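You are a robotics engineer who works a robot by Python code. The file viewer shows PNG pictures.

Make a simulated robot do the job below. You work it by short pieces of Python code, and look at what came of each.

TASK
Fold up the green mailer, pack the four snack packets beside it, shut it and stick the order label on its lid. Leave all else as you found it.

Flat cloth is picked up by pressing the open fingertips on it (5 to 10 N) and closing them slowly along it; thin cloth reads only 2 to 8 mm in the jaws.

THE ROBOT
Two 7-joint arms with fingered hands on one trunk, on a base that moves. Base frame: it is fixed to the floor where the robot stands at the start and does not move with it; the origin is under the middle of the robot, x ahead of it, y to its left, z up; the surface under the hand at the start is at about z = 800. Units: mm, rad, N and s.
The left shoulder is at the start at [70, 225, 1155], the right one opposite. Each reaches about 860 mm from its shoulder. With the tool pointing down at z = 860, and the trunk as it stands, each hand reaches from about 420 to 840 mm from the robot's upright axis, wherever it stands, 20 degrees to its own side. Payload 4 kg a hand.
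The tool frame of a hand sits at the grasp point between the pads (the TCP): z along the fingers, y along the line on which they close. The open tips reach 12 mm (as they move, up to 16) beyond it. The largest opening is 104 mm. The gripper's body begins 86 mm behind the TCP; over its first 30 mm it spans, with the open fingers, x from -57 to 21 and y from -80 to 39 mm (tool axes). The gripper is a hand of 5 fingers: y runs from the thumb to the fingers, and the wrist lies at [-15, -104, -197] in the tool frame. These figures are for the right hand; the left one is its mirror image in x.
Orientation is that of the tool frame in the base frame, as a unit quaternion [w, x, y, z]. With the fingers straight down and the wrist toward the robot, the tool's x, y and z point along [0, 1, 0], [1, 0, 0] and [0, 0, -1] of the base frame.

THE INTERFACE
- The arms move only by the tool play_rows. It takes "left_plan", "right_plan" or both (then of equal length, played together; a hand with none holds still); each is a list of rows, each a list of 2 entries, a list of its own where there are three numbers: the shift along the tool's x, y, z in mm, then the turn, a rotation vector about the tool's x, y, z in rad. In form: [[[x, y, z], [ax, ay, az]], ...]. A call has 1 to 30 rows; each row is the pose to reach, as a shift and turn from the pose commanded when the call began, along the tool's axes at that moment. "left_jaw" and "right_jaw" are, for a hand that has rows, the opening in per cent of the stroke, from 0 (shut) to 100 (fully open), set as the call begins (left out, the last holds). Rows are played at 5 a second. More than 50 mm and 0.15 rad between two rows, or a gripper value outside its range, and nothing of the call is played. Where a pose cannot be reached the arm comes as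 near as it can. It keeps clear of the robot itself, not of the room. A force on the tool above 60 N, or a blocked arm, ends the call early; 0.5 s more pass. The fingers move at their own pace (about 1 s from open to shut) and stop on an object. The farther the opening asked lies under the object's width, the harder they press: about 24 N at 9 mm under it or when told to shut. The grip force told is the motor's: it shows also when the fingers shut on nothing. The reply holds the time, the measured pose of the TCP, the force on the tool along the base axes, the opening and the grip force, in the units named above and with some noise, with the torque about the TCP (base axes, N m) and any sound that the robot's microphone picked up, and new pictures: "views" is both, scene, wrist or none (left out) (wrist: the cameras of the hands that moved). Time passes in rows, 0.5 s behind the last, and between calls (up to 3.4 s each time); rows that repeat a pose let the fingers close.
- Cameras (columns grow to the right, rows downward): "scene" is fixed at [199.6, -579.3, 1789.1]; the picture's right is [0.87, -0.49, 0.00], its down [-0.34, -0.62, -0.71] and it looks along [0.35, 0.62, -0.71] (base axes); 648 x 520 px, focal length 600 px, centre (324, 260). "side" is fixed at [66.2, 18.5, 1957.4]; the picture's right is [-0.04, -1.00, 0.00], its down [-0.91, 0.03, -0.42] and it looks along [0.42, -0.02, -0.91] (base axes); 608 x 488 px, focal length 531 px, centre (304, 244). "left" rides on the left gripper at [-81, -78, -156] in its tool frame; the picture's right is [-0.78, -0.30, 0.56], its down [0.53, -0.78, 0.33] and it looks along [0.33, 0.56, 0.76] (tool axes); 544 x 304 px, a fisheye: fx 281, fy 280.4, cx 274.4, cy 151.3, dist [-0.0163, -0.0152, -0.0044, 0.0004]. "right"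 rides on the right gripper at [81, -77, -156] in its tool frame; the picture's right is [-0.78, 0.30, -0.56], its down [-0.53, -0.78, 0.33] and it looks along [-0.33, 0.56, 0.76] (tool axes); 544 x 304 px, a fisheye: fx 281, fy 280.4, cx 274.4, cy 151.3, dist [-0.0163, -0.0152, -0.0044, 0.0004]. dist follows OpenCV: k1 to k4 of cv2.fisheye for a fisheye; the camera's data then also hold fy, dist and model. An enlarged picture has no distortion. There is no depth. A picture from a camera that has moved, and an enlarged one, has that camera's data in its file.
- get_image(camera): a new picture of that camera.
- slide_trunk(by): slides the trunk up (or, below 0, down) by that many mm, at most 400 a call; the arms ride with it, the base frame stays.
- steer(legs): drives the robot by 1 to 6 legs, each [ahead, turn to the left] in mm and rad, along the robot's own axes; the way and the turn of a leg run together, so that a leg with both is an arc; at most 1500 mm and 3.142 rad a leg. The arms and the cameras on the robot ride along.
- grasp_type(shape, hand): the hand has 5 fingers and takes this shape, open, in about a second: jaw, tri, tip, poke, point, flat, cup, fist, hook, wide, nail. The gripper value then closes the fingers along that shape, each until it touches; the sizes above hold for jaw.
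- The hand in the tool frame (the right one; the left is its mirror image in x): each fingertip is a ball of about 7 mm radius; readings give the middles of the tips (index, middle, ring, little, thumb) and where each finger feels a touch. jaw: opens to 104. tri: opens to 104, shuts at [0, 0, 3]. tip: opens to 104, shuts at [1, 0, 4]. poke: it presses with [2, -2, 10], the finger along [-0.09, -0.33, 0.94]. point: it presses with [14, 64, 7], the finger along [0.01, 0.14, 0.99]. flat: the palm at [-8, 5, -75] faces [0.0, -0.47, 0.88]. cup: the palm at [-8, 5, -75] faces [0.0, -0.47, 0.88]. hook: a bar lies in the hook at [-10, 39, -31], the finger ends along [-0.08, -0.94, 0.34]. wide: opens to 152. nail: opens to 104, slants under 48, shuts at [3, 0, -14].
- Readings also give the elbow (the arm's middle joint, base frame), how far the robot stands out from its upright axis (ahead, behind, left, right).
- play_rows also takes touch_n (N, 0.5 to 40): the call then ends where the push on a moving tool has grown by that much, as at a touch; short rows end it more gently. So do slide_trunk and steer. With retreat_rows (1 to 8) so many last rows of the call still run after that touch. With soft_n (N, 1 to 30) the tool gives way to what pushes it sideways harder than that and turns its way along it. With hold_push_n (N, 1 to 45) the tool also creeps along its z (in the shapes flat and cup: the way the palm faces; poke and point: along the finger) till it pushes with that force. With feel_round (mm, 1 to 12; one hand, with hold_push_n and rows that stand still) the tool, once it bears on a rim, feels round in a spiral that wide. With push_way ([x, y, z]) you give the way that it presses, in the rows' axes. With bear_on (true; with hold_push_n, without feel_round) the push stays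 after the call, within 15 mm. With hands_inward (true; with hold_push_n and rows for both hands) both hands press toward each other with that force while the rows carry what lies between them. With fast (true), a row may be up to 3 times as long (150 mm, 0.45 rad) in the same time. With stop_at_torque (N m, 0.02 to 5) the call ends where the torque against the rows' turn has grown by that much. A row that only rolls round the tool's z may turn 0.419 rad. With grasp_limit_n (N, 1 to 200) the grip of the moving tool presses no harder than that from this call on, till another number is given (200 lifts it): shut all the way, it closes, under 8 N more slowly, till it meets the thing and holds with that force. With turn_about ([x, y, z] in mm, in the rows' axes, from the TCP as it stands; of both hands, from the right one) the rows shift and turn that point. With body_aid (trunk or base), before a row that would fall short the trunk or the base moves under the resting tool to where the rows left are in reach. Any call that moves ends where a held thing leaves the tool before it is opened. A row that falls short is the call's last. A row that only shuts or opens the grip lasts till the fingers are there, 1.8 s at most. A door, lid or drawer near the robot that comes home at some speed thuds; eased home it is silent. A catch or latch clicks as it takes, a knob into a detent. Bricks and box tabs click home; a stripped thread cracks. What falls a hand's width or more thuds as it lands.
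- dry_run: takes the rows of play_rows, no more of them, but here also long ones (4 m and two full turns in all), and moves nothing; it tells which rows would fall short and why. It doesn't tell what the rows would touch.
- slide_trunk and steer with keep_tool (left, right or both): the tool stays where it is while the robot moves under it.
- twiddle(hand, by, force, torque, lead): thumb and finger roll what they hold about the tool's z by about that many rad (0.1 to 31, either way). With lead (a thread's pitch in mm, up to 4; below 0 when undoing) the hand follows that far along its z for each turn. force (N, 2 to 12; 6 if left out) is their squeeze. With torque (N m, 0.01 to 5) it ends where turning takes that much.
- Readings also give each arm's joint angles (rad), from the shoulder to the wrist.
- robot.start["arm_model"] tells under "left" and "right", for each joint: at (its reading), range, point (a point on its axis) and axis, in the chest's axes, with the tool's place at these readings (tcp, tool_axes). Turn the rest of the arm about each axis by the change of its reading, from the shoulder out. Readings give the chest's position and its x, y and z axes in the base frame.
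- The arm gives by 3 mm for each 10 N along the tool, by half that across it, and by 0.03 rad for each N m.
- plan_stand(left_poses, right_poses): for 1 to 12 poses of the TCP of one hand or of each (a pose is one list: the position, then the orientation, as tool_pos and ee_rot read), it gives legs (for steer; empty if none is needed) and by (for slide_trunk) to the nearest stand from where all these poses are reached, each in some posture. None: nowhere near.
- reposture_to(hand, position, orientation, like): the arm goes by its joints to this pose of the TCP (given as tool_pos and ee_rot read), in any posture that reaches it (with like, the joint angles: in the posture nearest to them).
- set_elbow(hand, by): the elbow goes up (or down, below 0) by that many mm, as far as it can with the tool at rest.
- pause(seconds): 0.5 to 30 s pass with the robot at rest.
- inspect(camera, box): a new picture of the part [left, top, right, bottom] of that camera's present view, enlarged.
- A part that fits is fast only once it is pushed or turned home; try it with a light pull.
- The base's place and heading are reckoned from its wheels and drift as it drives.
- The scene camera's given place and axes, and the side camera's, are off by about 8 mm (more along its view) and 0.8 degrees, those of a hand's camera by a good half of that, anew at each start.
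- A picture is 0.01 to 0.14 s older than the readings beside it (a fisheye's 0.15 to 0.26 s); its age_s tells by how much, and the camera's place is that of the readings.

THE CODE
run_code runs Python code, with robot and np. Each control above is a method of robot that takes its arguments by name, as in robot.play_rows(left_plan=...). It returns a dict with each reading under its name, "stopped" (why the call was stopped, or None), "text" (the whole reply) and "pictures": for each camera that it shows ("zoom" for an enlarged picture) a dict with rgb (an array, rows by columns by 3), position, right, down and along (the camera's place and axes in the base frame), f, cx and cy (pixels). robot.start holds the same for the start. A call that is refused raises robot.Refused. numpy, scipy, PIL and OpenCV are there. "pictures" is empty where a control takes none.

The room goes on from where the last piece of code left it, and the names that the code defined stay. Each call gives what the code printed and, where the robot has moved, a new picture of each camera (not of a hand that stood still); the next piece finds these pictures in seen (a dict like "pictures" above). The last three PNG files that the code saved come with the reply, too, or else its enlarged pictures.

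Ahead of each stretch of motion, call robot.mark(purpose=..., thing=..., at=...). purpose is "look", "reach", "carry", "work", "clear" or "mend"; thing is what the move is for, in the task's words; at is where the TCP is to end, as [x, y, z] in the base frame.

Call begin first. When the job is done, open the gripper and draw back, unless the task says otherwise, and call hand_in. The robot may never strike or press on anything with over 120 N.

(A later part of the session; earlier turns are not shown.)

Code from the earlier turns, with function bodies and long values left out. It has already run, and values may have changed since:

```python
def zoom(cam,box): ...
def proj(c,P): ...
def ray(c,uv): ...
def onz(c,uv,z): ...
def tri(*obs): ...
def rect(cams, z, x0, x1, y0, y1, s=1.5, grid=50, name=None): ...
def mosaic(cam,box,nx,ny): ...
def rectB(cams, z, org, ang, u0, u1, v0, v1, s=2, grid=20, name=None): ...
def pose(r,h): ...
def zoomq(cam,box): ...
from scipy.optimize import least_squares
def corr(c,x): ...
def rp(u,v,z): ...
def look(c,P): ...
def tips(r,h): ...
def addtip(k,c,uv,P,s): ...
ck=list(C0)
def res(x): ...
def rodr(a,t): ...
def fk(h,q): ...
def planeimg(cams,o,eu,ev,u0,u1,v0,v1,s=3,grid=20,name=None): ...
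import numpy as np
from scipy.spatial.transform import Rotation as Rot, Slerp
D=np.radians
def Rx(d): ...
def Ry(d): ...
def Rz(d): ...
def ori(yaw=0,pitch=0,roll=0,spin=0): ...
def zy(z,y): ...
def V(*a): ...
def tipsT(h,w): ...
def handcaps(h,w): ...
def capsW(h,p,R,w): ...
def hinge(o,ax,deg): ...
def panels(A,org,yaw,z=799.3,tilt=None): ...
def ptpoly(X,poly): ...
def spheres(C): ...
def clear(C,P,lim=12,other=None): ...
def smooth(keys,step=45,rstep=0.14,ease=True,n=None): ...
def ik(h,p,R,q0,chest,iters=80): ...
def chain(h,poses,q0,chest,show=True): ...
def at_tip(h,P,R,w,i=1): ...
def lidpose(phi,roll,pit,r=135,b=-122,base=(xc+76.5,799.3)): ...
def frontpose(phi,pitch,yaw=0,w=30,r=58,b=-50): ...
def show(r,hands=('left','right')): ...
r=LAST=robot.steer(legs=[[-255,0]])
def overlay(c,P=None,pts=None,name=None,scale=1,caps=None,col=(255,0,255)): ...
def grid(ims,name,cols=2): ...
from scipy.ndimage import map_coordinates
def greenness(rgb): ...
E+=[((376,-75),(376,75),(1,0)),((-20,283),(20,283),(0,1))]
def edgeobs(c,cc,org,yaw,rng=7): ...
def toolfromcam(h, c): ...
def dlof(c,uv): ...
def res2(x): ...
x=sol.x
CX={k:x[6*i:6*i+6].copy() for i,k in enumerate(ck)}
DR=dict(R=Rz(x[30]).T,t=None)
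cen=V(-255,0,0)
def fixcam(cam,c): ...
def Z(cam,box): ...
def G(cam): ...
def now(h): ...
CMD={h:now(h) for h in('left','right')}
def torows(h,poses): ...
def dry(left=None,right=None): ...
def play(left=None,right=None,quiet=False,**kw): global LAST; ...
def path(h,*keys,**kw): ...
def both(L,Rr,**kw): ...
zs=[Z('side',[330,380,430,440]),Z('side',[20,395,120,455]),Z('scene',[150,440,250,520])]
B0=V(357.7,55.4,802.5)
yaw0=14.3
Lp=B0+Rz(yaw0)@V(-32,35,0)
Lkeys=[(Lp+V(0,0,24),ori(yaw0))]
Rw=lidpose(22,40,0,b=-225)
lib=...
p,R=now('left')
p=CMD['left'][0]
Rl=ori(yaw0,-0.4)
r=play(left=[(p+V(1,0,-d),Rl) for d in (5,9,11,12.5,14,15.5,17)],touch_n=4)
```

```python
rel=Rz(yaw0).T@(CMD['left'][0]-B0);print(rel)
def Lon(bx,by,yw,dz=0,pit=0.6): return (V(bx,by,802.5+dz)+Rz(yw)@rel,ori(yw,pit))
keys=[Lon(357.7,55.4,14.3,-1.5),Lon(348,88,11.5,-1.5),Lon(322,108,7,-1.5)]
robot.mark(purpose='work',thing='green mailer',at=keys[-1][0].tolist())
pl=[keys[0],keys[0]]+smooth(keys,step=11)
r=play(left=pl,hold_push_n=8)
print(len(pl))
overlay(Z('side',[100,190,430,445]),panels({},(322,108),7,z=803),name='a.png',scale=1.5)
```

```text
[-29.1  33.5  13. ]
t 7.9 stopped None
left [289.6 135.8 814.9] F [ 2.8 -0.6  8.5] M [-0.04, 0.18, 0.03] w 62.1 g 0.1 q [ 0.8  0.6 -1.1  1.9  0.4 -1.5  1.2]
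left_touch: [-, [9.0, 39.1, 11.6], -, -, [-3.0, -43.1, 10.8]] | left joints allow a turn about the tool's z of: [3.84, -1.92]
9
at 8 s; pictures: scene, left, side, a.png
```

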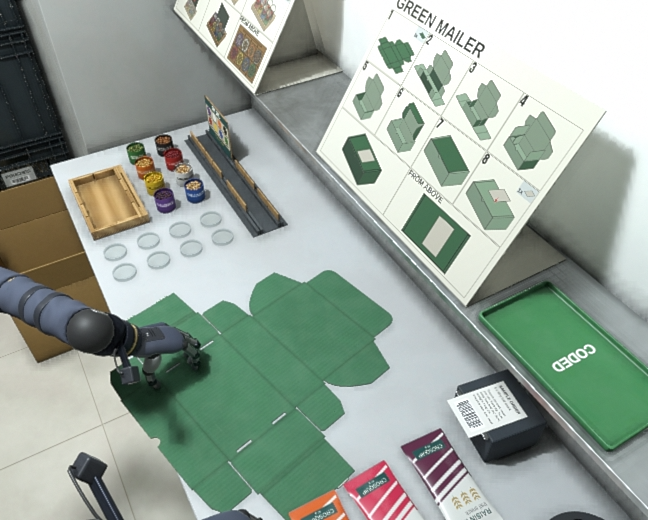

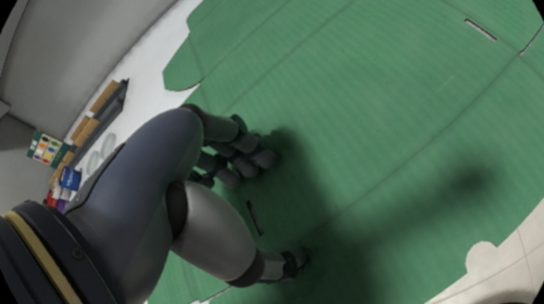

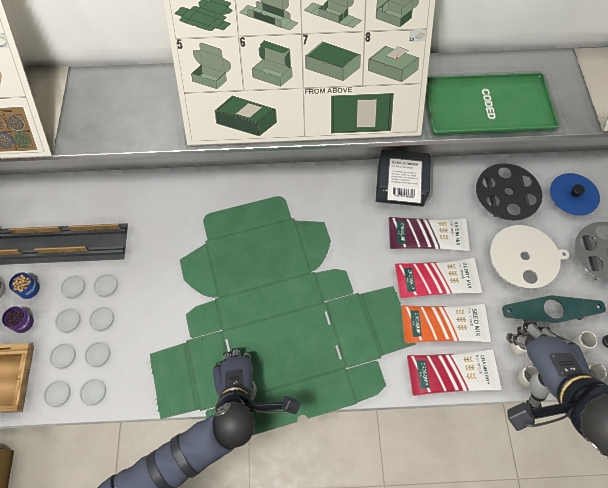

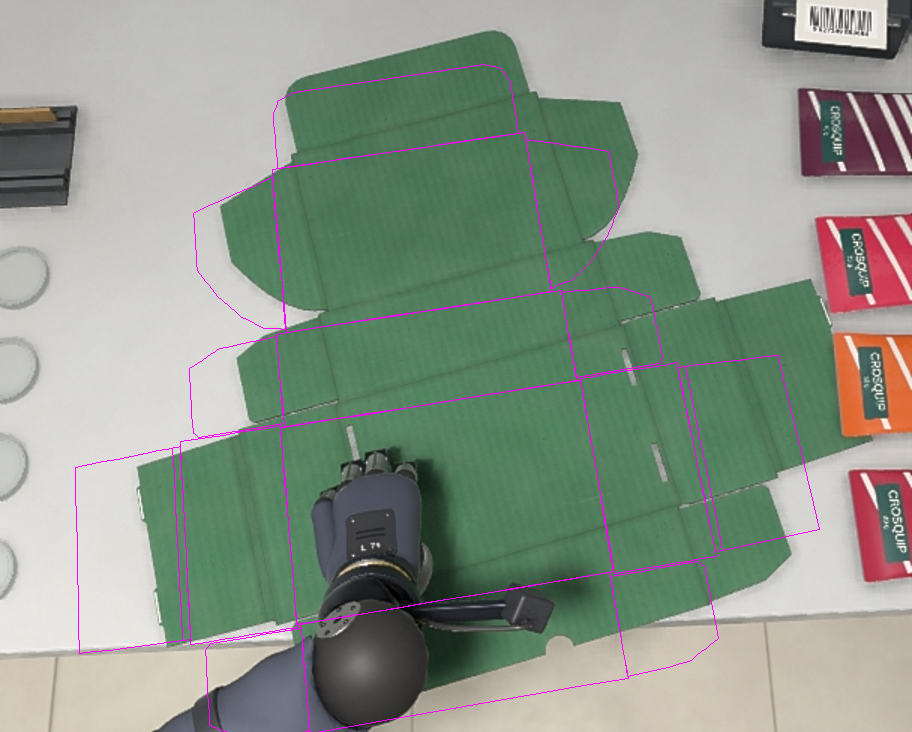

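```python
ZB=803.0
def edgeobs2(c,org,yaw,rng=7,edges=None):
    g=greenness(c['rgb']);lum=c['rgb'].astype(float).mean(-1);out=[];Rb=Rz(yaw);o=V(org[0],org[1],802.5)
    for k,(A,B,n) in enumerate(edges or E):
        for t in np.linspace(0,1,5):
            q=V(*A)*(1-t)+V(*B)*t;ds=np.linspace(-rng,rng,int(rng*8)+1)
            W=o+np.c_[q[0]+ds*n[0],q[1]+ds*n[1],0*ds]@Rb.T
            if ((W-c['position'])@c['along']).min()<10: continue
            uv=proj(c,W)
            if uv.min()<2 or uv[:,0].max()>g.shape[1]-2 or uv[:,1].max()>g.shape[0]-2: continue
            gv=map_coordinates(g,[uv[:,1]-.5,uv[:,0]-.5],order=1);lv=map_coordinates(lum,[uv[:,1]-.5,uv[:,0]-.5],order=1)
            if gv[:8].min()<0.2 or abs(gv[-8:]).max()>0.08 or lv[-8:].mean()<lv[:8].mean()+25: continue
            mid=(lv[:8].mean()+lv[-8:].mean())/2;i=np.where(lv>mid)[0][0]
            if i==0: continue
            f=(mid-lv[i-1])/(lv[i]-lv[i-1]);out.append((k,W[i-1]*(1-f)+W[i]*f))
    return out
def fitflat(cs,org,yaw,edges=None,rngs=(12,6)):
    x=V(org[0],org[1],yaw);EE=edges or E
    for rng in rngs:
        ob=[o for c in cs for o in edgeobs2(c,x[:2],x[2],rng,EE)]
        def f(x):
            r=[]
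            for e,W in ob:
                Q=Rz(x[2]).T@(W-V(x[0],x[1],0));A_,B_,n=EE[e];t=V(*B_)-V(*A_);nn=V(t[1],-t[0]);r.append((Q[:2]-V(*A_))@nn/np.linalg.norm(nn))
            return np.array(r)
        s=least_squares(f,x,loss='soft_l1');x=s.x
    print('blank',x,'n',len(ob),'rms %.1f'%np.sqrt(np.mean(s.fun**2)));return x
bp=fitflat([Z('side',[140,190,280,445]),Z('side',[270,190,420,445])],(356,57),14.3)
bp2=fitflat([Z('scene',[100,255,260,520]),Z('scene',[240,255,400,520])],(356,57),14.3)
def BW(a,b,h=0,bp_=None):
    q=bp if bp_ is None else bp_
    return V(q[0],q[1],801.5+h)+Rz(q[2])@V(a,b,0)
Pp=BW(-136,88)
ch=V(-255,0,1155);q0=V(*LAST['left_joint angles'])
for yw in (14,-10,-25):
    Rp=ori(yw,82);print(yw)
    chain('left',[('up',(V(250,140,860),ori(7,20))),('mid',(V(160,130,840),ori(yw,60))),('pre',(Pp-Rp[:,2]*45,Rp)),('pinch',(Pp,Rp)),('end',(V(129,200,801.5),ori(yw-14,82)))],q0,ch)
```

```text
blank [354.9  58.3  13.9] n 113 rms 0.4
blank [355.1  58.3  13.9] n 111 rms 0.4
14
up         err    0 0.00 margin j4 0.29 q [ 0.4  0.6 -0.8  2.2 -0.2 -1.5  1. ] elb [-59. 386. 895.] wr [  84.  135. 1010.]
mid        err    0 0.00 margin j4 0.43 q [-0.2  0.4 -0.9  2.1 -1.6 -1.2  1.6] elb [-239.  344.  851.] wr [-60.  91. 848.]
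pre        err    0 0.00 margin j6 0.50 q [-0.   0.3 -1.1  1.6 -2.  -1.5  1.9] elb [-188.  320.  838.] wr [-49.  64. 732.]
pinch      err    0 0.00 margin j6 0.54 q [ 0.   0.3 -1.1  1.5 -1.9 -1.5  2. ] elb [-160.  319.  839.] wr [ -6.  75. 726.]
end        err    0 0.00 margin j6 0.50 q [-0.1  0.8 -1.1  1.7 -2.  -1.5  2.3] elb [-195.  441.  905.] wr [-81. 215. 726.]
-10
up         err    0 0.00 margin j4 0.29 q [ 0.4  0.6 -0.8  2.2 -0.2 -1.5  1. ] elb [-59. 386. 895.] wr [  84.  135. 1010.]
mid        err    0 0.00 margin j4 0.35 q [-0.1  0.8 -1.   2.2 -1.5 -1.   1.8] elb [-196.  453.  916.] wr [-57. 184. 848.]
pre        err    0 0.00 margin j6 0.60 q [ 0.1  0.7 -1.3  1.7 -1.9 -1.4  2.2] elb [-143.  419.  891.] wr [-46. 170. 732.]
pinch      err    0 0.00 margin j6 0.64 q [ 0.2  0.6 -1.3  1.6 -1.9 -1.4  2.3] elb [-115.  403.  885.] wr [ -2. 162. 726.]
end        err    0 0.00 margin j7 0.39 q [ 0.3  1.  -1.5  1.7 -2.  -1.5  2.6] elb [-133.  487.  961.] wr [-57. 299. 726.]
-25
up         err    0 0.00 margin j4 0.29 q [ 0.4  0.6 -0.8  2.2 -0.2 -1.5  1. ] elb [-59. 386. 895.] wr [  84.  135. 1010.]
mid        err    0 0.00 margin j4 0.37 q [ 0.1  1.  -1.1  2.1 -1.6 -0.8  2.2] elb [-164.  495.  966.] wr [-36. 238. 848.]
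pre        err    0 0.00 margin j7 0.50 q [ 0.3  0.8 -1.5  1.7 -2.  -1.4  2.5] elb [-104.  455.  932.] wr [-22. 232. 732.]
pinch      err    0 0.00 margin j7 0.47 q [ 0.4  0.7 -1.6  1.6 -1.9 -1.3  2.5] elb [-78. 434. 922.] wr [ 18. 213. 726.]
end        err    0 0.00 margin j7 0.15 q [ 0.5  1.  -1.8  1.6 -2.1 -1.5  2.9] elb [-97. 496. 987.] wr [-25. 344. 726.]
at 8 s; pictures: 088_zoom.png, 089_zoom.png, 090_zoom.png
```

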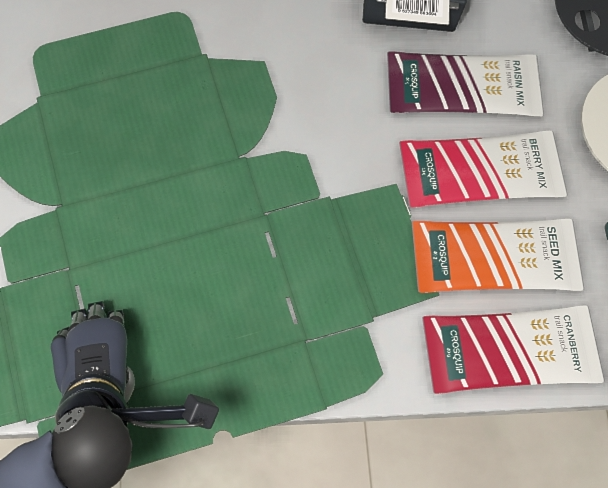

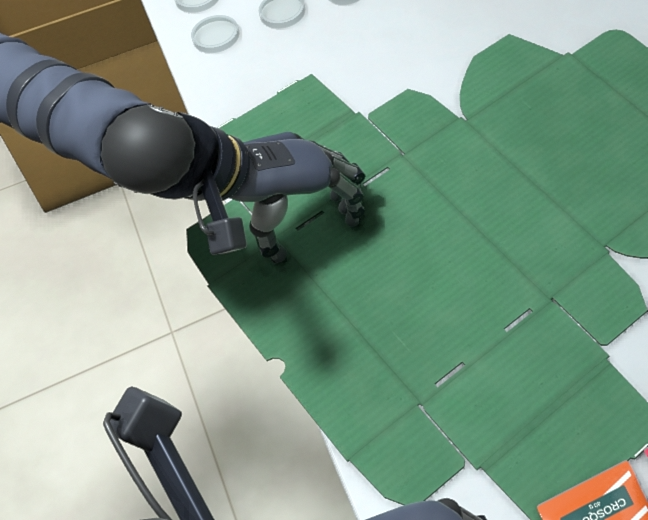

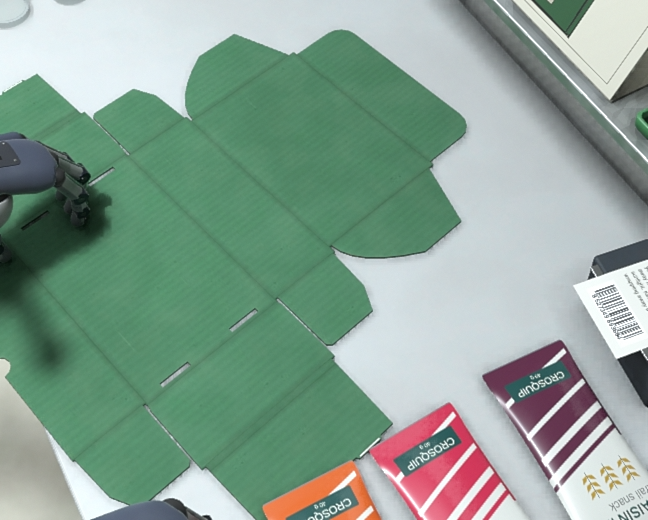

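```python
lib=lib.replace('z=801.2','z=801.7');exec(lib)
def check(h,pl,w,P,lim=8,other=None,every=1):
    for i,(p,R) in enumerate(pl):
        if i%every: continue
        ww=w[i] if hasattr(w,'__len__') else w
        PP=P[i] if isinstance(P,list) else P
        o=clear(capsW(h,p,R,ww),PP,lim,other[i] if (other and isinstance(other[0],list)) else other)
        if o: print(i,p.round(),o)
Pp=BW(-135,92,0.3);Rp=ori(10,83)
keys=[(V(262,134,842),ori(7,14)),(V(185,122,835),ori(9,48)),(V(163,109,808),ori(10,76)),(Pp,Rp)]
pl=path('left',*keys,step=35)
print(len(pl));check('left',pl,42,panels({},bp[:2],bp[2]),14)
dry(left=pl)
```

```text
14
0 [282. 136. 825.] ['base:t3 10', 'front:t3 9', 'table:t3 12']
5 [210. 127. 839.] ['front:t3 10']
6 [193. 124. 837.] ['front:t3 7', 'efL:t3 12']
7 [182. 121. 834.] ['front:t3 8']
8 [173. 116. 827.] ['front:t3 12']
every row is in reach
left fingertips at the last pose, as now bent (base frame): [[208.0, 111.0, 837.0], [206.0, 128.0, 838.0], [199.0, 143.0, 838.0], [185.0, 157.0, 842.0], [197.0, 116.0, 761.0]]
at 8 s; pictures: scene, side
```

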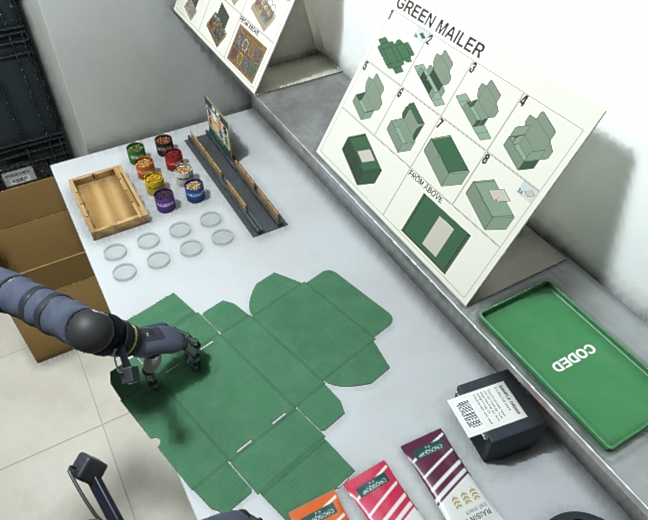

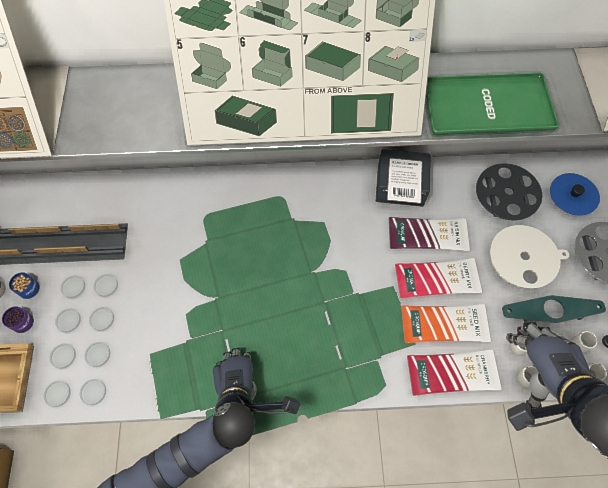

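```python
keys=[(V(262,134,844),ori(7,14)),(V(183,122,840),ori(9,48)),(V(161,109,810),ori(10,76)),(Pp,Rp)]
robot.mark(purpose='reach',thing='green mailer',at=Pp.tolist())
r=play(left=path('left',*keys,step=35),left_jaw=38)
def view(P=None,side=(100,190,430,470),scene=(60,200,400,520),name='a.png',pts=None):
    a=Z('side',side);b=Z('scene',scene);grid([overlay(a,P,pts),overlay(b,P,pts)],name);return a,b
view(None,(190,370,310,470),(80,350,200,460),pts=tips(r,'left'))
```

```text
left off cmd [-4.2  0.3  0.4] [-0.3  0.2  0.1]
t 11.2 stopped None
left [198.3 114.  801.5] F [-0.2  0.3  0.4] M [0.02, 0.01, 0.0] w 39.9 g 0.0 q [ 0.4  0.5 -1.5  1.6 -1.6 -1.7  2. ]
left joints allow a turn about the tool's z of: [4.363, -1.396]
at 11 s; pictures: scene, left, side, a.png
```

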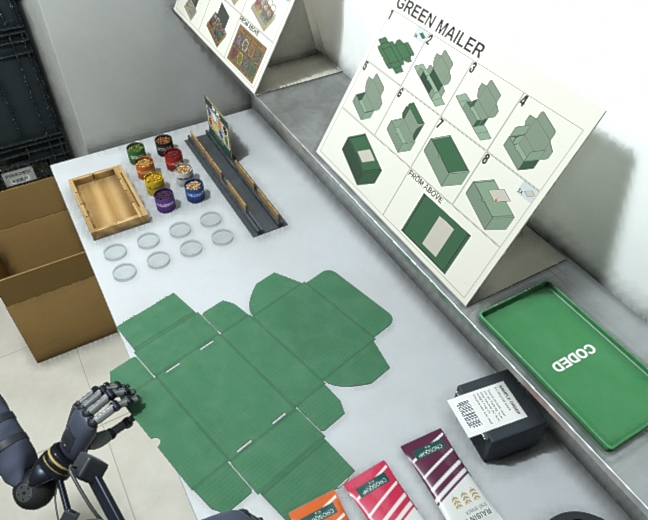

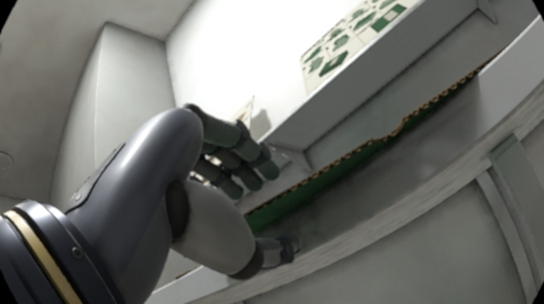

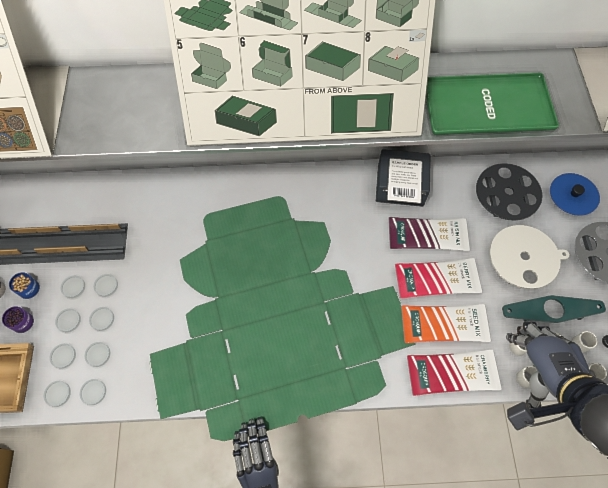

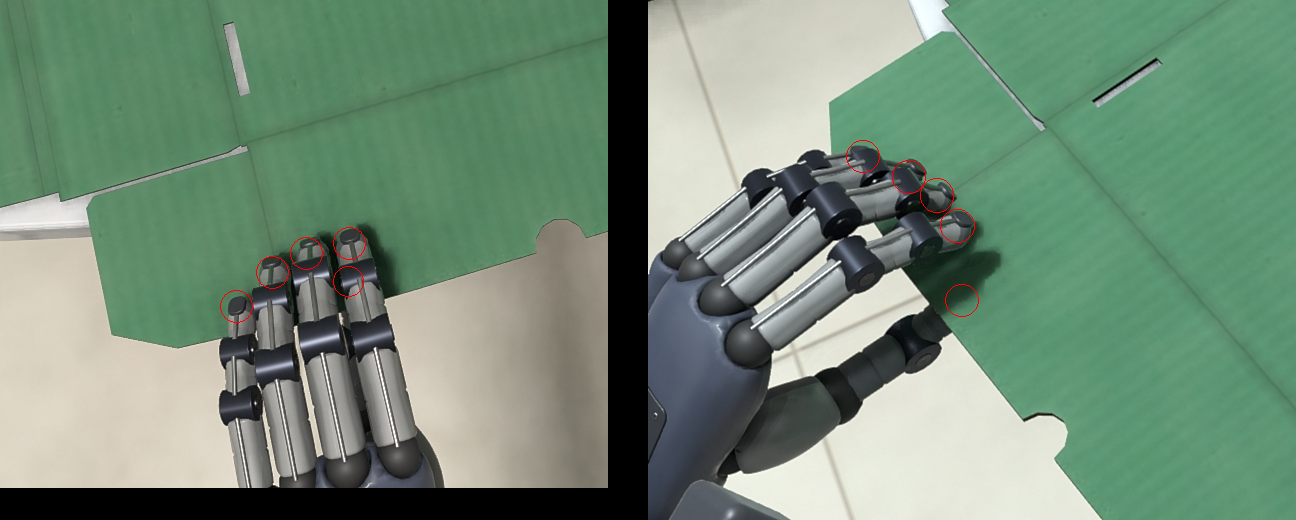

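```python
CMD['left']=now('left')
robot.mark(purpose='work',thing='green mailer',at=Pp.tolist())
r=play(left=[(Pp+V(0,0,0.5),Rp)],left_jaw=0)
pL=CMD['left'][0];rel=Rz(bp[2]).T@(pL-V(bp[0],bp[1],0));print(rel)
def Lon(bx,by,yw): return (V(bx,by,0)+Rz(yw)@rel,ori(10+yw-bp[2],83))
if r['left_gripper_force']>8:
    keys=[Lon(349,88,12),Lon(322,108,7),Lon(290,112,3)]
    robot.mark(purpose='carry',thing='green mailer',at=keys[-1][0].tolist())
    r=play(left=path('left',*keys,step=14))
    bq=fitflat([Z('side',[100,190,260,470]),Z('side',[250,190,420,470])],(290,112),3,rngs=(25,12,6))
```

```text
left off cmd [ 0.6 -0.4 -0.2] [0.5 0.4 0.2]
t 11.8 stopped None
left [202.4 115.3 800.7] F [-0.7  0.3  0.4] M [0.01, 0.01, 0.01] w 29.9 g 0.1 q [ 0.4  0.5 -1.5  1.5 -1.6 -1.7  2. ]
left joints allow a turn about the tool's z of: [4.363, -1.396]
[-135.    92.   802.3]
at 12 s; pictures: scene, left, side
```

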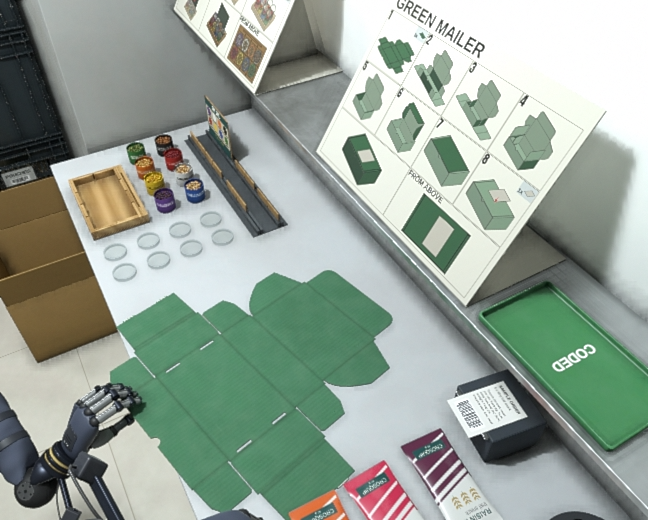

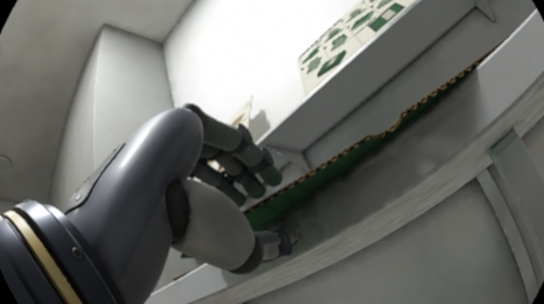

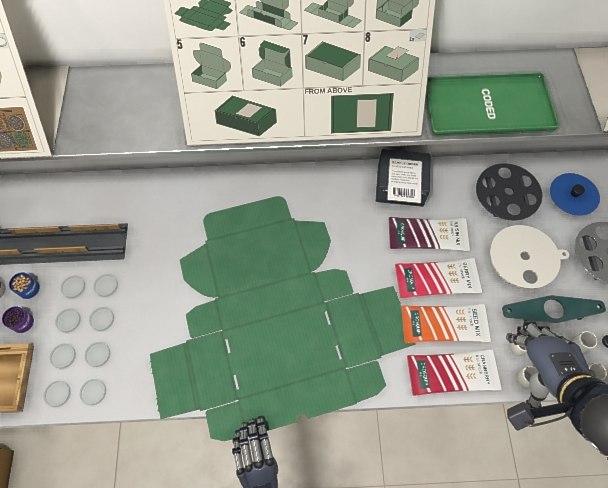

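```python
r=play(left=[CMD['left']],left_jaw=0)
if r['left_gripper_force']>8:
    keys=[Lon(349,88,12),Lon(322,108,7),Lon(290,112,3)]
    robot.mark(purpose='carry',thing='green mailer',at=keys[-1][0].tolist())
    r=play(left=path('left',*keys,step=14))
    bq=fitflat([Z('side',[100,190,260,470]),Z('side',[250,190,420,470])],(290,112),3,rngs=(25,12,6))
```

```text
left off cmd [-1.2  0.3  0.6] [0.4 0.3 0.4]
t 13.4 stopped None
left [202.2 115.2 802.5] F [0.2 1.9 3.2] M [0.09, -0.01, 0.03] w 0.3 g 24.6 q [ 0.4  0.5 -1.5  1.6 -1.6 -1.7  2. ]
left_mean force: [0.09, 0.29, 2.4] | left_touch: [[-9.3, 2.2, 4.1], [10.7, 2.6, 4.1], [27.0, 1.6, -0.3], [42.8, -0.8, -10.8], [-1.6, -1.6, 2.6]] | right_mean force: [-0.02, 0.05, 0.44] | left joints allow a turn about the tool's z of: [4.363, -1.396]
left off cmd [ 0.7 -0.2 -0.5] [0.2 0.2 0.2]
t 15.7 stopped None
left [152.5 195.7 799.6] F [-0.1  1.   1.1] M [0.1, -0.05, -0.01] w 0.1 g 23.7 q [ 0.3  0.8 -1.6  1.7 -1.7 -1.7  2.2]
left_touch: [[-7.2, 2.4, 4.1], [11.1, 1.1, 3.9], [25.5, 1.4, -0.2], [40.9, -2.6, -11.6], [-1.4, -2.1, 2.0]] | left joints allow a turn about the tool's z of: [3.84, -1.222]
blank [292.2 110.7   3.2] n 125 rms 0.4
at 16 s; pictures: scene, left, side, 106_zoom.png, 107_zoom.png
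```

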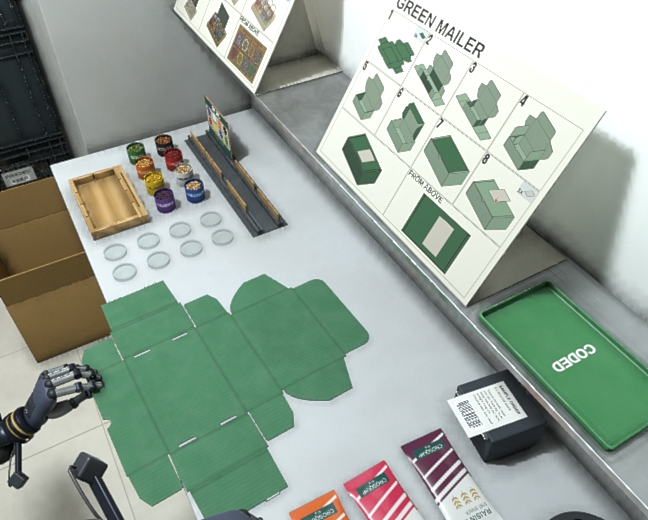

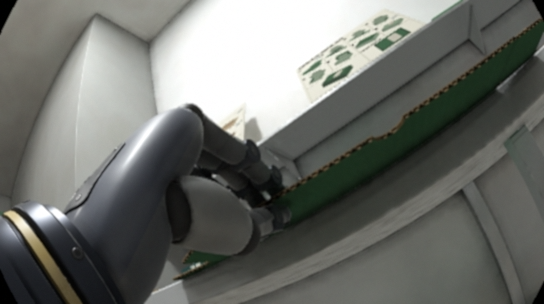

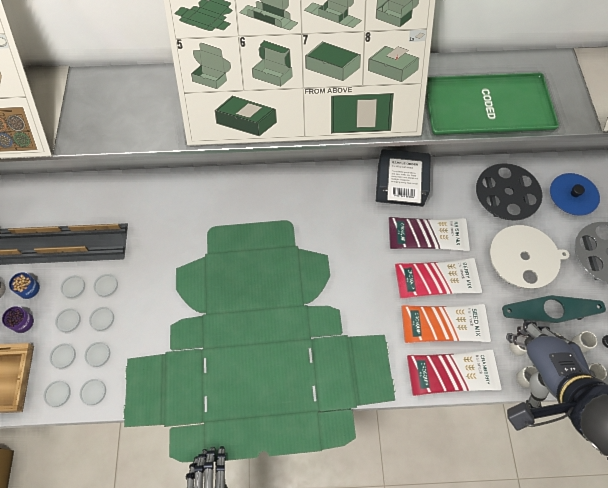

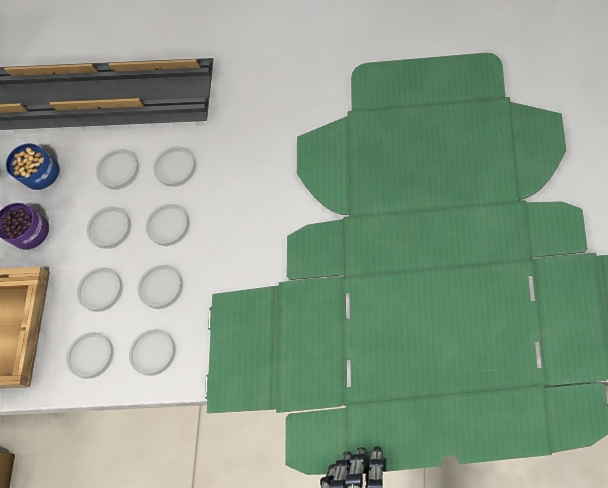

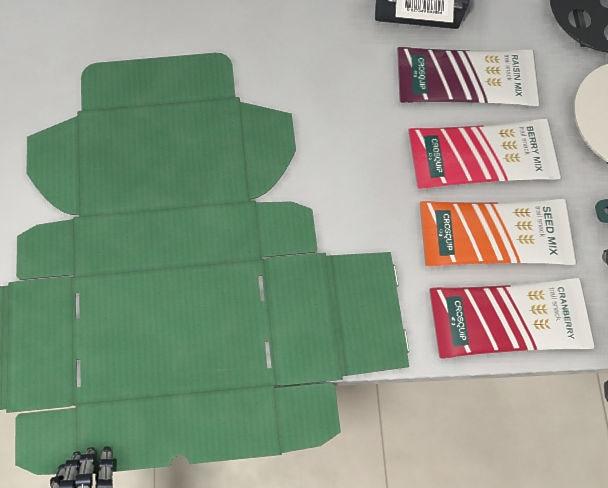

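```python
tgt=Lon(263,113,0.1)
robot.mark(purpose='carry',thing='green mailer',at=tgt[0].tolist())
r=play(left=path('left',(tgt[0]+V(0,0,0.7),tgt[1]),step=10))
bp=fitflat([Z('side',[100,200,260,488]),Z('side',[250,200,420,488])],(265,112),0.3)
print(r['left_contact_force'])
```

```text
left off cmd [ 1.7  0.6 -0.5] [0.6 0.4 0.1]
t 16.8 stopped None
left [128.9 204.4 800.1] F [-0.3 -0.5  0.4] M [0.09, -0.04, 0.0] w 0.1 g 23.8 q [ 0.3  0.9 -1.6  1.7 -1.8 -1.7  2.3]
left_touch: [[-6.9, 1.9, 4.1], [11.6, 1.3, 4.0], [25.5, 1.0, -0.2], [40.9, -1.7, -12.4], [-0.8, -2.0, 1.3]] | left joints allow a turn about the tool's z of: [4.712, -1.047]
blank [266.3 112.9   0.5] n 127 rms 0.5
[-0.3, -0.5, 0.4]
at 17 s; pictures: scene, left, side, 111_zoom.png, 112_zoom.png
```

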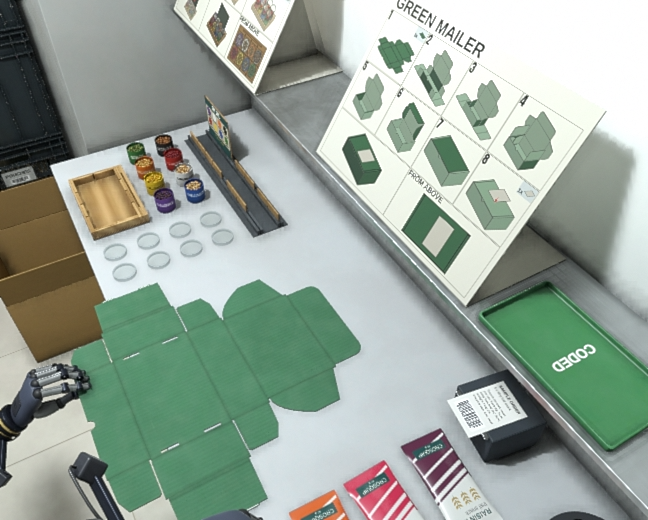

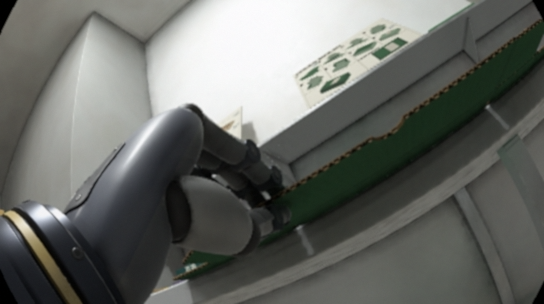

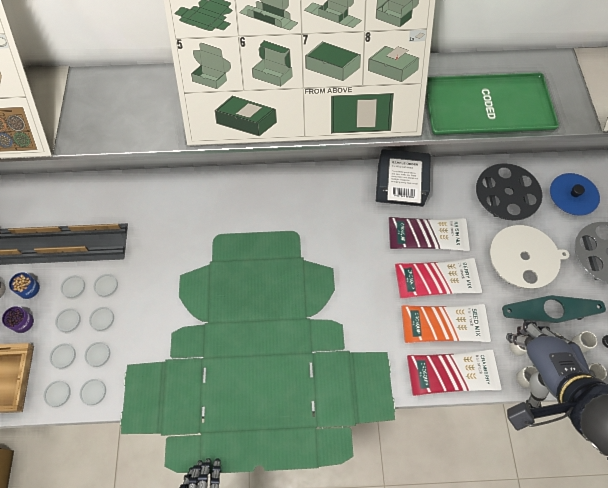

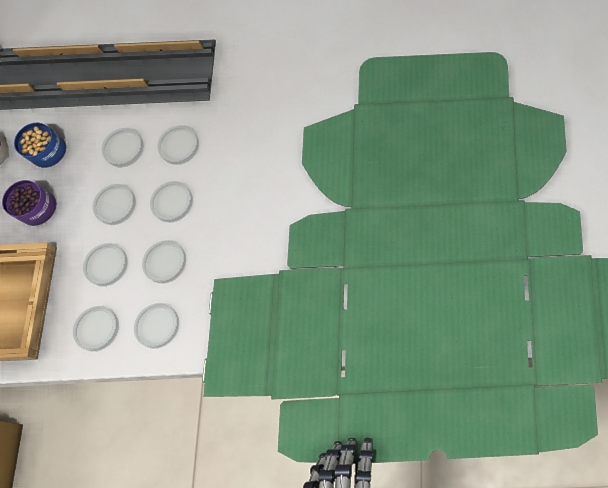

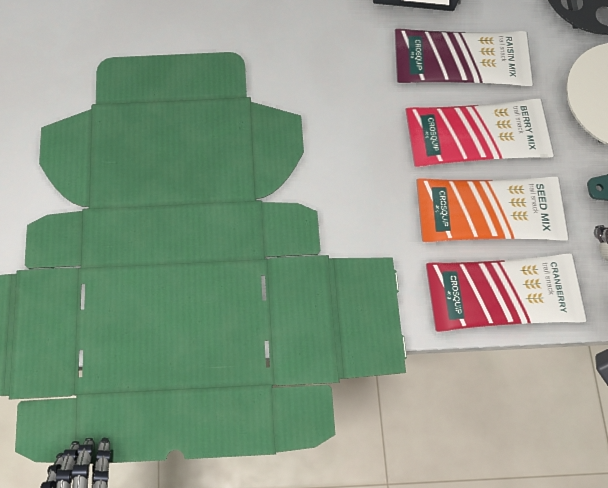

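```python
xc,yc,yw=bp
p,R=CMD['left']
Lh=(BW(-30,42,0)*V(1,1,0)+V(0,0,820),ori(yw,0))
keys=[(p+V(-34,0,3),ori(-2,80)),(p+V(-32,-5,50),ori(-1,58)),(V(170,175,860),ori(0,22)),Lh]
pl=[(p,R),(p+V(-4,0,0),R)]+smooth([(p+V(-4,0,0),R)]+keys,step=35)
w=[8,25,45]+[62]*30
check('left',pl,w,panels({},bp[:2],bp[2]),10)
rr=robot.dry_run(left_plan=torows('left',pl));print(rr['text'][:200],len(pl))
```

```text
0 [128. 205. 803.] ['front:t3 2', 'efL:r3 5']
15 [236. 155. 820.] ['base:m3 6', 'front:t3 9', 'table:m3 9']
left hand would fall short: row 10, 11 (row 10: joint 4 at its end (1 is at the shoulder); short by 6.0 mm and 0.052 rad; another posture of the arm reaches the last pose; with body_aid the robot look 16
at 17 s; pictures: scene, side
```

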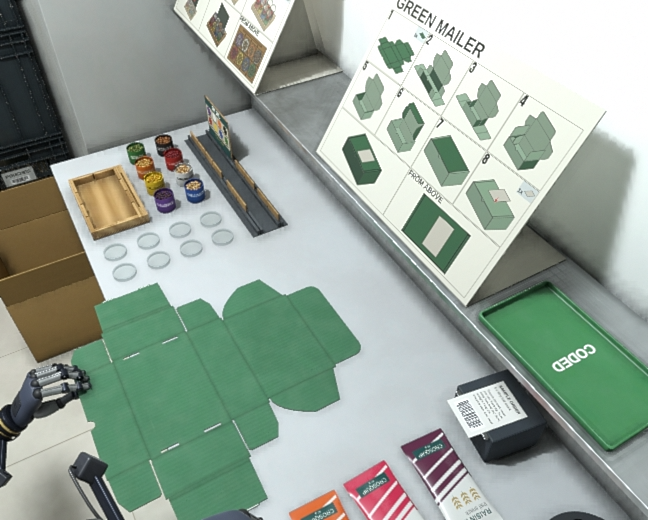

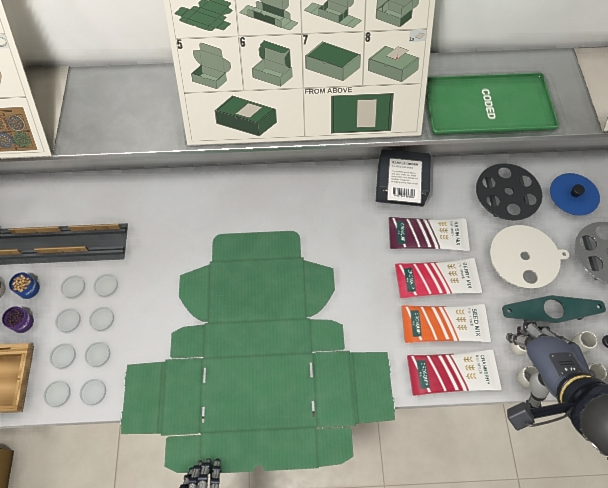

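```python
keys=[(p+V(-32,0,4),ori(-2,82)),(p+V(-26,-5,50),ori(-1,70)),(V(190,170,858),ori(0,36)),Lh]
pl=[(p,R)]+smooth([(p,R)]+keys,step=35)
check('left',pl,62,panels({},bp[:2],bp[2]),10)
t=robot.dry_run(left_plan=torows('left',pl))['text'];print(t[:200],len(pl))
if t.startswith('every'):
    robot.mark(purpose='reach',thing='green mailer',at=Lh[0].tolist())
    r=play(left=pl,left_jaw=60)
    print((tips(r,'left')-BW(0,0,0))@Rz(bp[2]))
    bp=fitflat([Z('side',[100,200,260,488]),Z('side',[250,200,420,488])],bp[:2],bp[2])
```

```text
15 [236. 155. 820.] ['base:m3 6', 'front:t3 9', 'table:m3 9']
every row is in reach
left fingertips at the last pose, as now bent (base frame): [[243.0, 148.0, 813.0], [243.0, 166.0, 814.0], [243.0, 182.0, 817.0], [240.0, 197.0, 830.0], [230.0, 153.0, 815.0]] 16
left off cmd [ 2.  -0.8 -4.8] [ 0.2  0.  -0. ]
t 21.8 stopped None
left [237.1 152.9 815. ] F [ 0.1 -0.5 -0.4] M [0.02, -0.01, -0.02] w 61.5 g 0.0 q [ 0.9  0.8 -1.2  2.1  0.5 -1.4  1.2]
left joints allow a turn about the tool's z of: [4.014, -1.745]
[[  9.1  34.    9.4]
 [  9.6  51.8   9.5]
 [ 10.2  67.6  12.3]
 [ 12.2  83.1  25.6]
 [-68.1  40.   10.4]]
blank [266.3 113.1   0.4] n 123 rms 0.4
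at 22 s; pictures: scene, left, side, 119_zoom.png, 120_zoom.png
```

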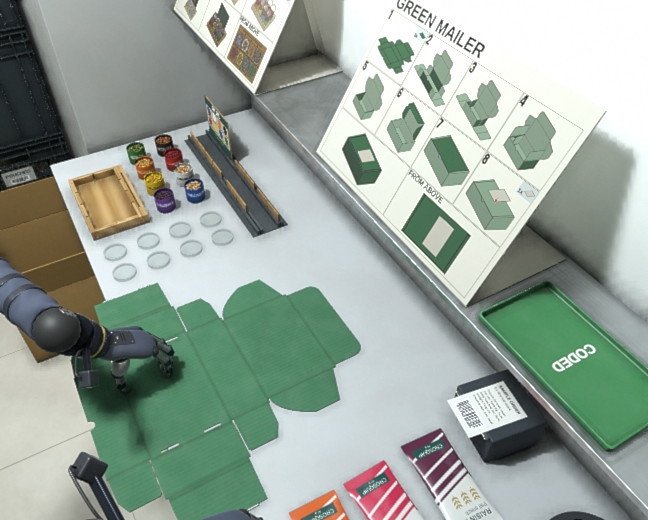

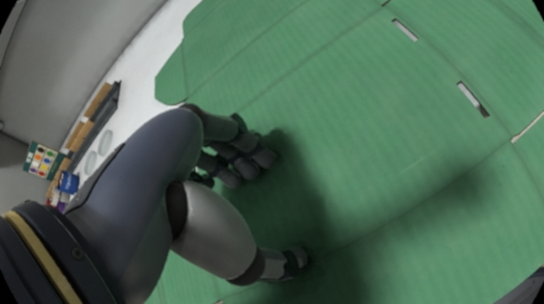

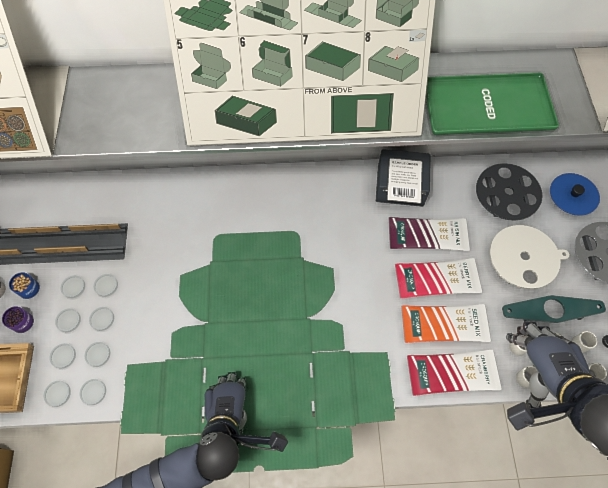

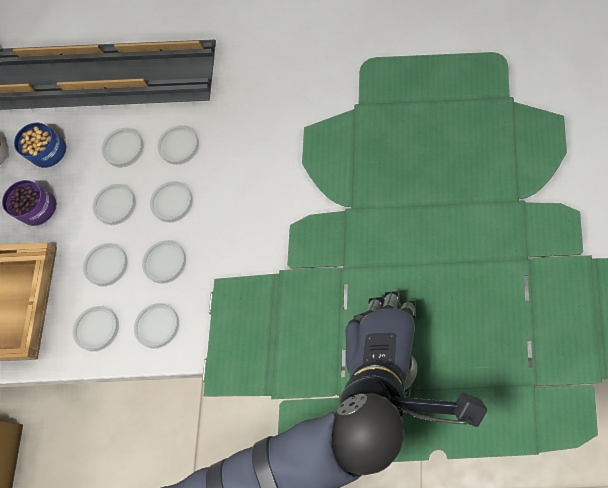

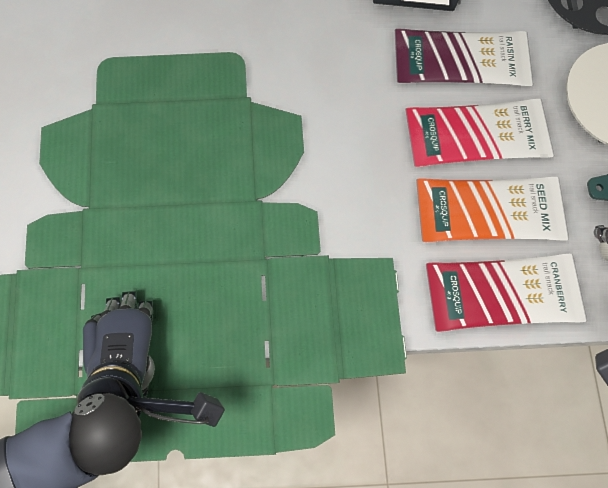

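```python
print(now('left')[0],CMD['left'][0],toolfromcam('left',seen['left'])[0]);print(LAST['text'])
t=robot.dry_run(left_plan=[[[0,0,0],[0,0,0]]]);print(t['text'],t.keys())
p,R=now('left');print(np.array(LAST['left_fingertips'])@R.T+p)
```

```text
[237.9 153.8 815.2] [235.9 154.6 820. ] [237.9 153.8 815.2]
clock: 21.8
left_tool_pos: [237.1, 152.9, 815.0]
left_ee_rot: [-0.001, 0.703, 0.711, 0.0]
left_contact_force: [0.1, -0.5, -0.4]
left_moment: [0.02, -0.01, -0.02]
left_width: 61.5
left_gripper_force: 0.0
left_shape: jaw
left_fingertips: [[-6.4, 37.9, 4.0], [11.4, 38.4, 4.0], [27.2, 39.1, 1.2], [42.8, 41.1, -12.1], [-0.2, -39.3, 3.2]]
left_joint angles: [0.866, 0.805, -1.236, 2.1, 0.459, -1.407, 1.236]
left_elbow: [1.3, 449.3, 1002.6]
right_tool_pos: [232.8, -335.3, 1084.4]
right_ee_rot: [-0.001, 0.706, 0.708, 0.001]
right_contact_force: [-0.4, -0.1, -0.7]
right_moment: [-0.01, -0.03, -0.02]
right_width: 103.5
right_gripper_force: 0.1
right_shape: jaw
right_fingertips: [[5.7, 58.2, 2.9], [-10.6, 59.6, 4.6], [-27.2, 58.9, -0.6], [-42.6, 56.2, -19.2], [-0.2, -58.4, 1.6]]
right_joint angles: [-0.176, 2.1, 0.314, 2.08, 1.634, -0.904, 0.785]
right_elbow: [-137.2, -507.9, 1319.8]
left joints allow a turn about the tool's z of: [4.014, -1.745]
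trunk travel left (down, up): [-650.0, 290.0]
robot x, y, heading: [-255.0, 1.5, -0.0]
stands out: [563.0, 270.0, 522.0, 588.0]
chest position: [-256.9, -1.4, 1156.0]
chest axes: [[1.0, 0.0014, 0.0], [-0.0014, 1.0, 0.0001], [0.0, -0.0001, 1.0]]
every row is in reach
left fingertips at the last pose, as now bent (base frame): [[275.0, 149.0, 813.0], [275.0, 166.0, 813.0], [276.0, 182.0, 816.0], [278.0, 198.0, 829.0], [198.0, 154.0, 814.0]] dict_keys(['stopped', 'text', 'every row is in reach', 'left fingertips at the last pose, as now bent (base frame)', 'pictures'])
[[275.9 147.7 811.2]
 [276.2 165.5 811.2]
 [276.8 181.3 814.1]
 [278.6 196.9 827.4]
 [198.6 153.2 812. ]]
at 22 s; pictures: scene, side
```

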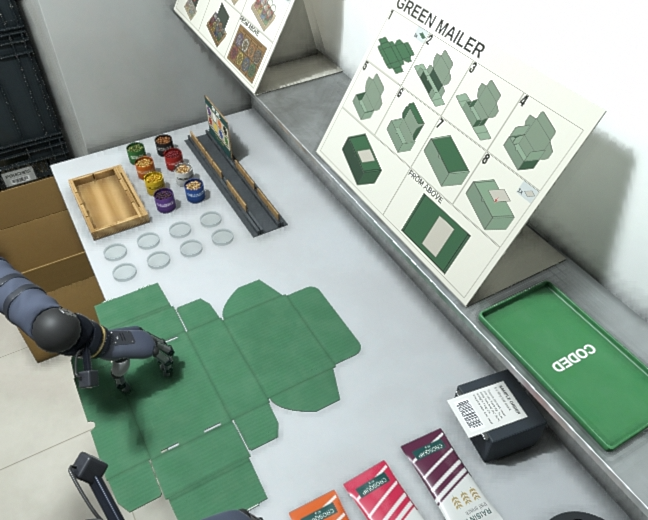

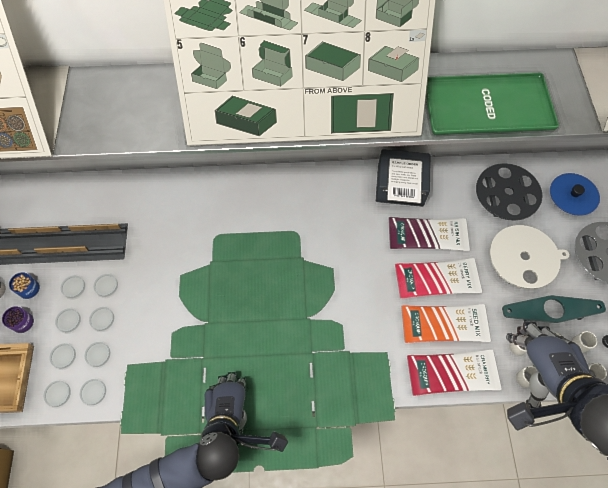

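```python
def sync(h):
    key=h+' fingertips at the last pose, as now bent (base frame)'
    T=np.array(LAST[h+'_fingertips']);A=[];B=[]
    for s in ((0,0,0),(400,0,0),(0,400,0),(0,0,-400),(0,-400,0)):
        t=robot.dry_run(**{h+'_plan':[[list(s),[0,0,0]]]})
        A.append(T+V(*s));B.append(np.array(t[key]))
    A=np.vstack(A);B=np.vstack(B)
    R=Rot.align_vectors(B-B.mean(0),A-A.mean(0))[0].as_matrix()
    p=B.mean(0)-R@A.mean(0);e=np.abs(A@R.T+p-B).max()
    if e>1.5: print('sync poor',e)
    CMD[h]=(p,R);return p,R
def play(left=None,right=None,quiet=False,**kw):
    global LAST
    if left and right:
        n=max(len(left),len(right));left=left+[left[-1]]*(n-len(left));right=right+[right[-1]]*(n-len(right))
    if left: kw['left_plan']=torows('left',left)
    if right: kw['right_plan']=torows('right',right)
    r=LAST=robot.play_rows(**kw);hs=[h for h,pl in(('left',left),('right',right)) if pl]
    for h in ('left','right'): sync(h)
    for h,pl in(('left',left),('right',right)):
        if pl and not quiet:
            p,R=now(h);print(h,'cmd-plan',CMD[h][0]-pl[-1][0],'act-cmd',p-CMD[h][0],np.degrees(Rot.from_matrix(R@CMD[h][1].T).as_rotvec()))
    if not quiet: show(r,hs)
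    return r
def ok(left=None,right=None):
    kw={}
    if left and right:
        n=max(len(left),len(right));left=left+[left[-1]]*(n-len(left));right=right+[right[-1]]*(n-len(right))
    if left: kw['left_plan']=torows('left',left)
    if right: kw['right_plan']=torows('right',right)
    t=robot.dry_run(**kw)['text'];g=t.startswith('every')
    print(len(left or right),'rows:', 'in reach' if g else t.split('fingertips at')[0]);return g
for h in CMD:
    p,R=sync(h);pn,Rn=now(h);print(h,p,pn-p,np.degrees(Rot.from_matrix(Rn@R.T).as_rotvec()))
xc,yc,yw=bp
def lidpose(phi,roll,pit,r=135,b=-122,tilt=0,off=8.5):
    er=V(np.cos(D(phi)),0,np.sin(D(phi)));n=V(-np.sin(D(phi)),0,np.cos(D(phi)))
    hp=V(222.5,0,800)+Ry(-tilt)@V(xc+76.5-222.5,yc+b,1.7)
    P=hp+er*r-n*off
    y=V(np.sin(D(roll)),0,-np.cos(D(roll)))
    R=zy(V(0,1,0)-y*0.18+V(0,0,-np.tan(D(pit))),y)
    return at_tip('right',P,R,104)
Lc=capsW('left',V(238,154,814),ori(0,0),62)
q=V(0.9,0.6,-0.8,1.2,1.4,-1,0.9)
for phi,roll,pit in ((20,30,0),(40,42,0),(60,58,5),(80,75,12),(100,92,18),(110,100,22),(120,108,25),(130,116,28)):
    ps=lidpose(phi,roll,pit);P=panels({'back':phi},bp[:2],bp[2])
    print(phi,clear(capsW('right',*ps,104),P,8,Lc),'L',clear(Lc,{k:P[k] for k in('back','lid','tuck','dustL','dustR')},15)[:-1])
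    q=chain('right',[('',ps)],q,ch)
```

```text
left [237.1 154.6 817.2] [ 0.8 -0.8 -2. ] [ 0.1 -0.3 -0.2]
right [ 231.8 -334.3 1084.1] [ 1.6  0.8 -2.4] [-0.   0.1 -0. ]
20 ['lid:i3 8', 'dustR:i1 -10'] L []
           err    0 0.00 margin j4 0.50 q [ 1.   0.1 -0.4  0.5  1.6 -1.2  1.1] elb [ 100. -258.  991.] wr [ 406. -236.  946.]
40 ['lid:m3 7', 'dustR:i1 -9'] L []
           err    0 0.00 margin j2 0.65 q [ 0.8  0.2 -0.5  1.   1.6 -1.1  1.1] elb [  62. -298.  948.] wr [ 365. -236.  972.]
60 ['lid:m3 7', 'dustR:i1 -10'] L []
           err    0 0.00 margin j2 0.76 q [ 0.7  0.4 -0.5  1.4  1.5 -1.   1.1] elb [  25. -333.  924.] wr [ 309. -230.  997.]
80 ['lid:i3 6', 'dustR:i1 -10'] L []
           err    0 0.00 margin j4 0.85 q [ 0.6  0.5 -0.5  1.7  1.4 -0.9  1. ] elb [  -9. -365.  913.] wr [ 252. -225. 1008.]
100 ['lid:i3 5', 'dustR:i1 -6'] L []
           err    0 0.00 margin j4 0.66 q [ 0.4  0.5 -0.5  1.9  1.4 -0.8  0.8] elb [ -47. -388.  903.] wr [ 201. -226.  998.]
110 ['lid:i3 5', 'dustR:l2 -2'] L []
           err    0 0.00 margin j4 0.59 q [ 0.4  0.6 -0.5  1.9  1.4 -0.7  0.7] elb [ -63. -400.  903.] wr [ 178. -227.  993.]
120 ['lid:i3 5', 'dustR:r3 -1'] L ['back:m1 11', 'lid:palm 4']
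           err    0 0.00 margin j4 0.54 q [ 0.3  0.6 -0.5  2.   1.4 -0.7  0.5] elb [ -82. -408.  900.] wr [ 159. -229.  981.]
130 ['lid:i3 5', 'dustR:r3 -1'] L ['back:m1 -3', 'lid:palm -17', 'tuck:wrist -23', 'dustL:palm 12']
           err    0 0.00 margin j4 0.51 q [ 0.3  0.6 -0.5  2.   1.4 -0.7  0.3] elb [-100. -412.  896.] wr [ 143. -232.  966.]
at 22 s; pictures: scene, side
```

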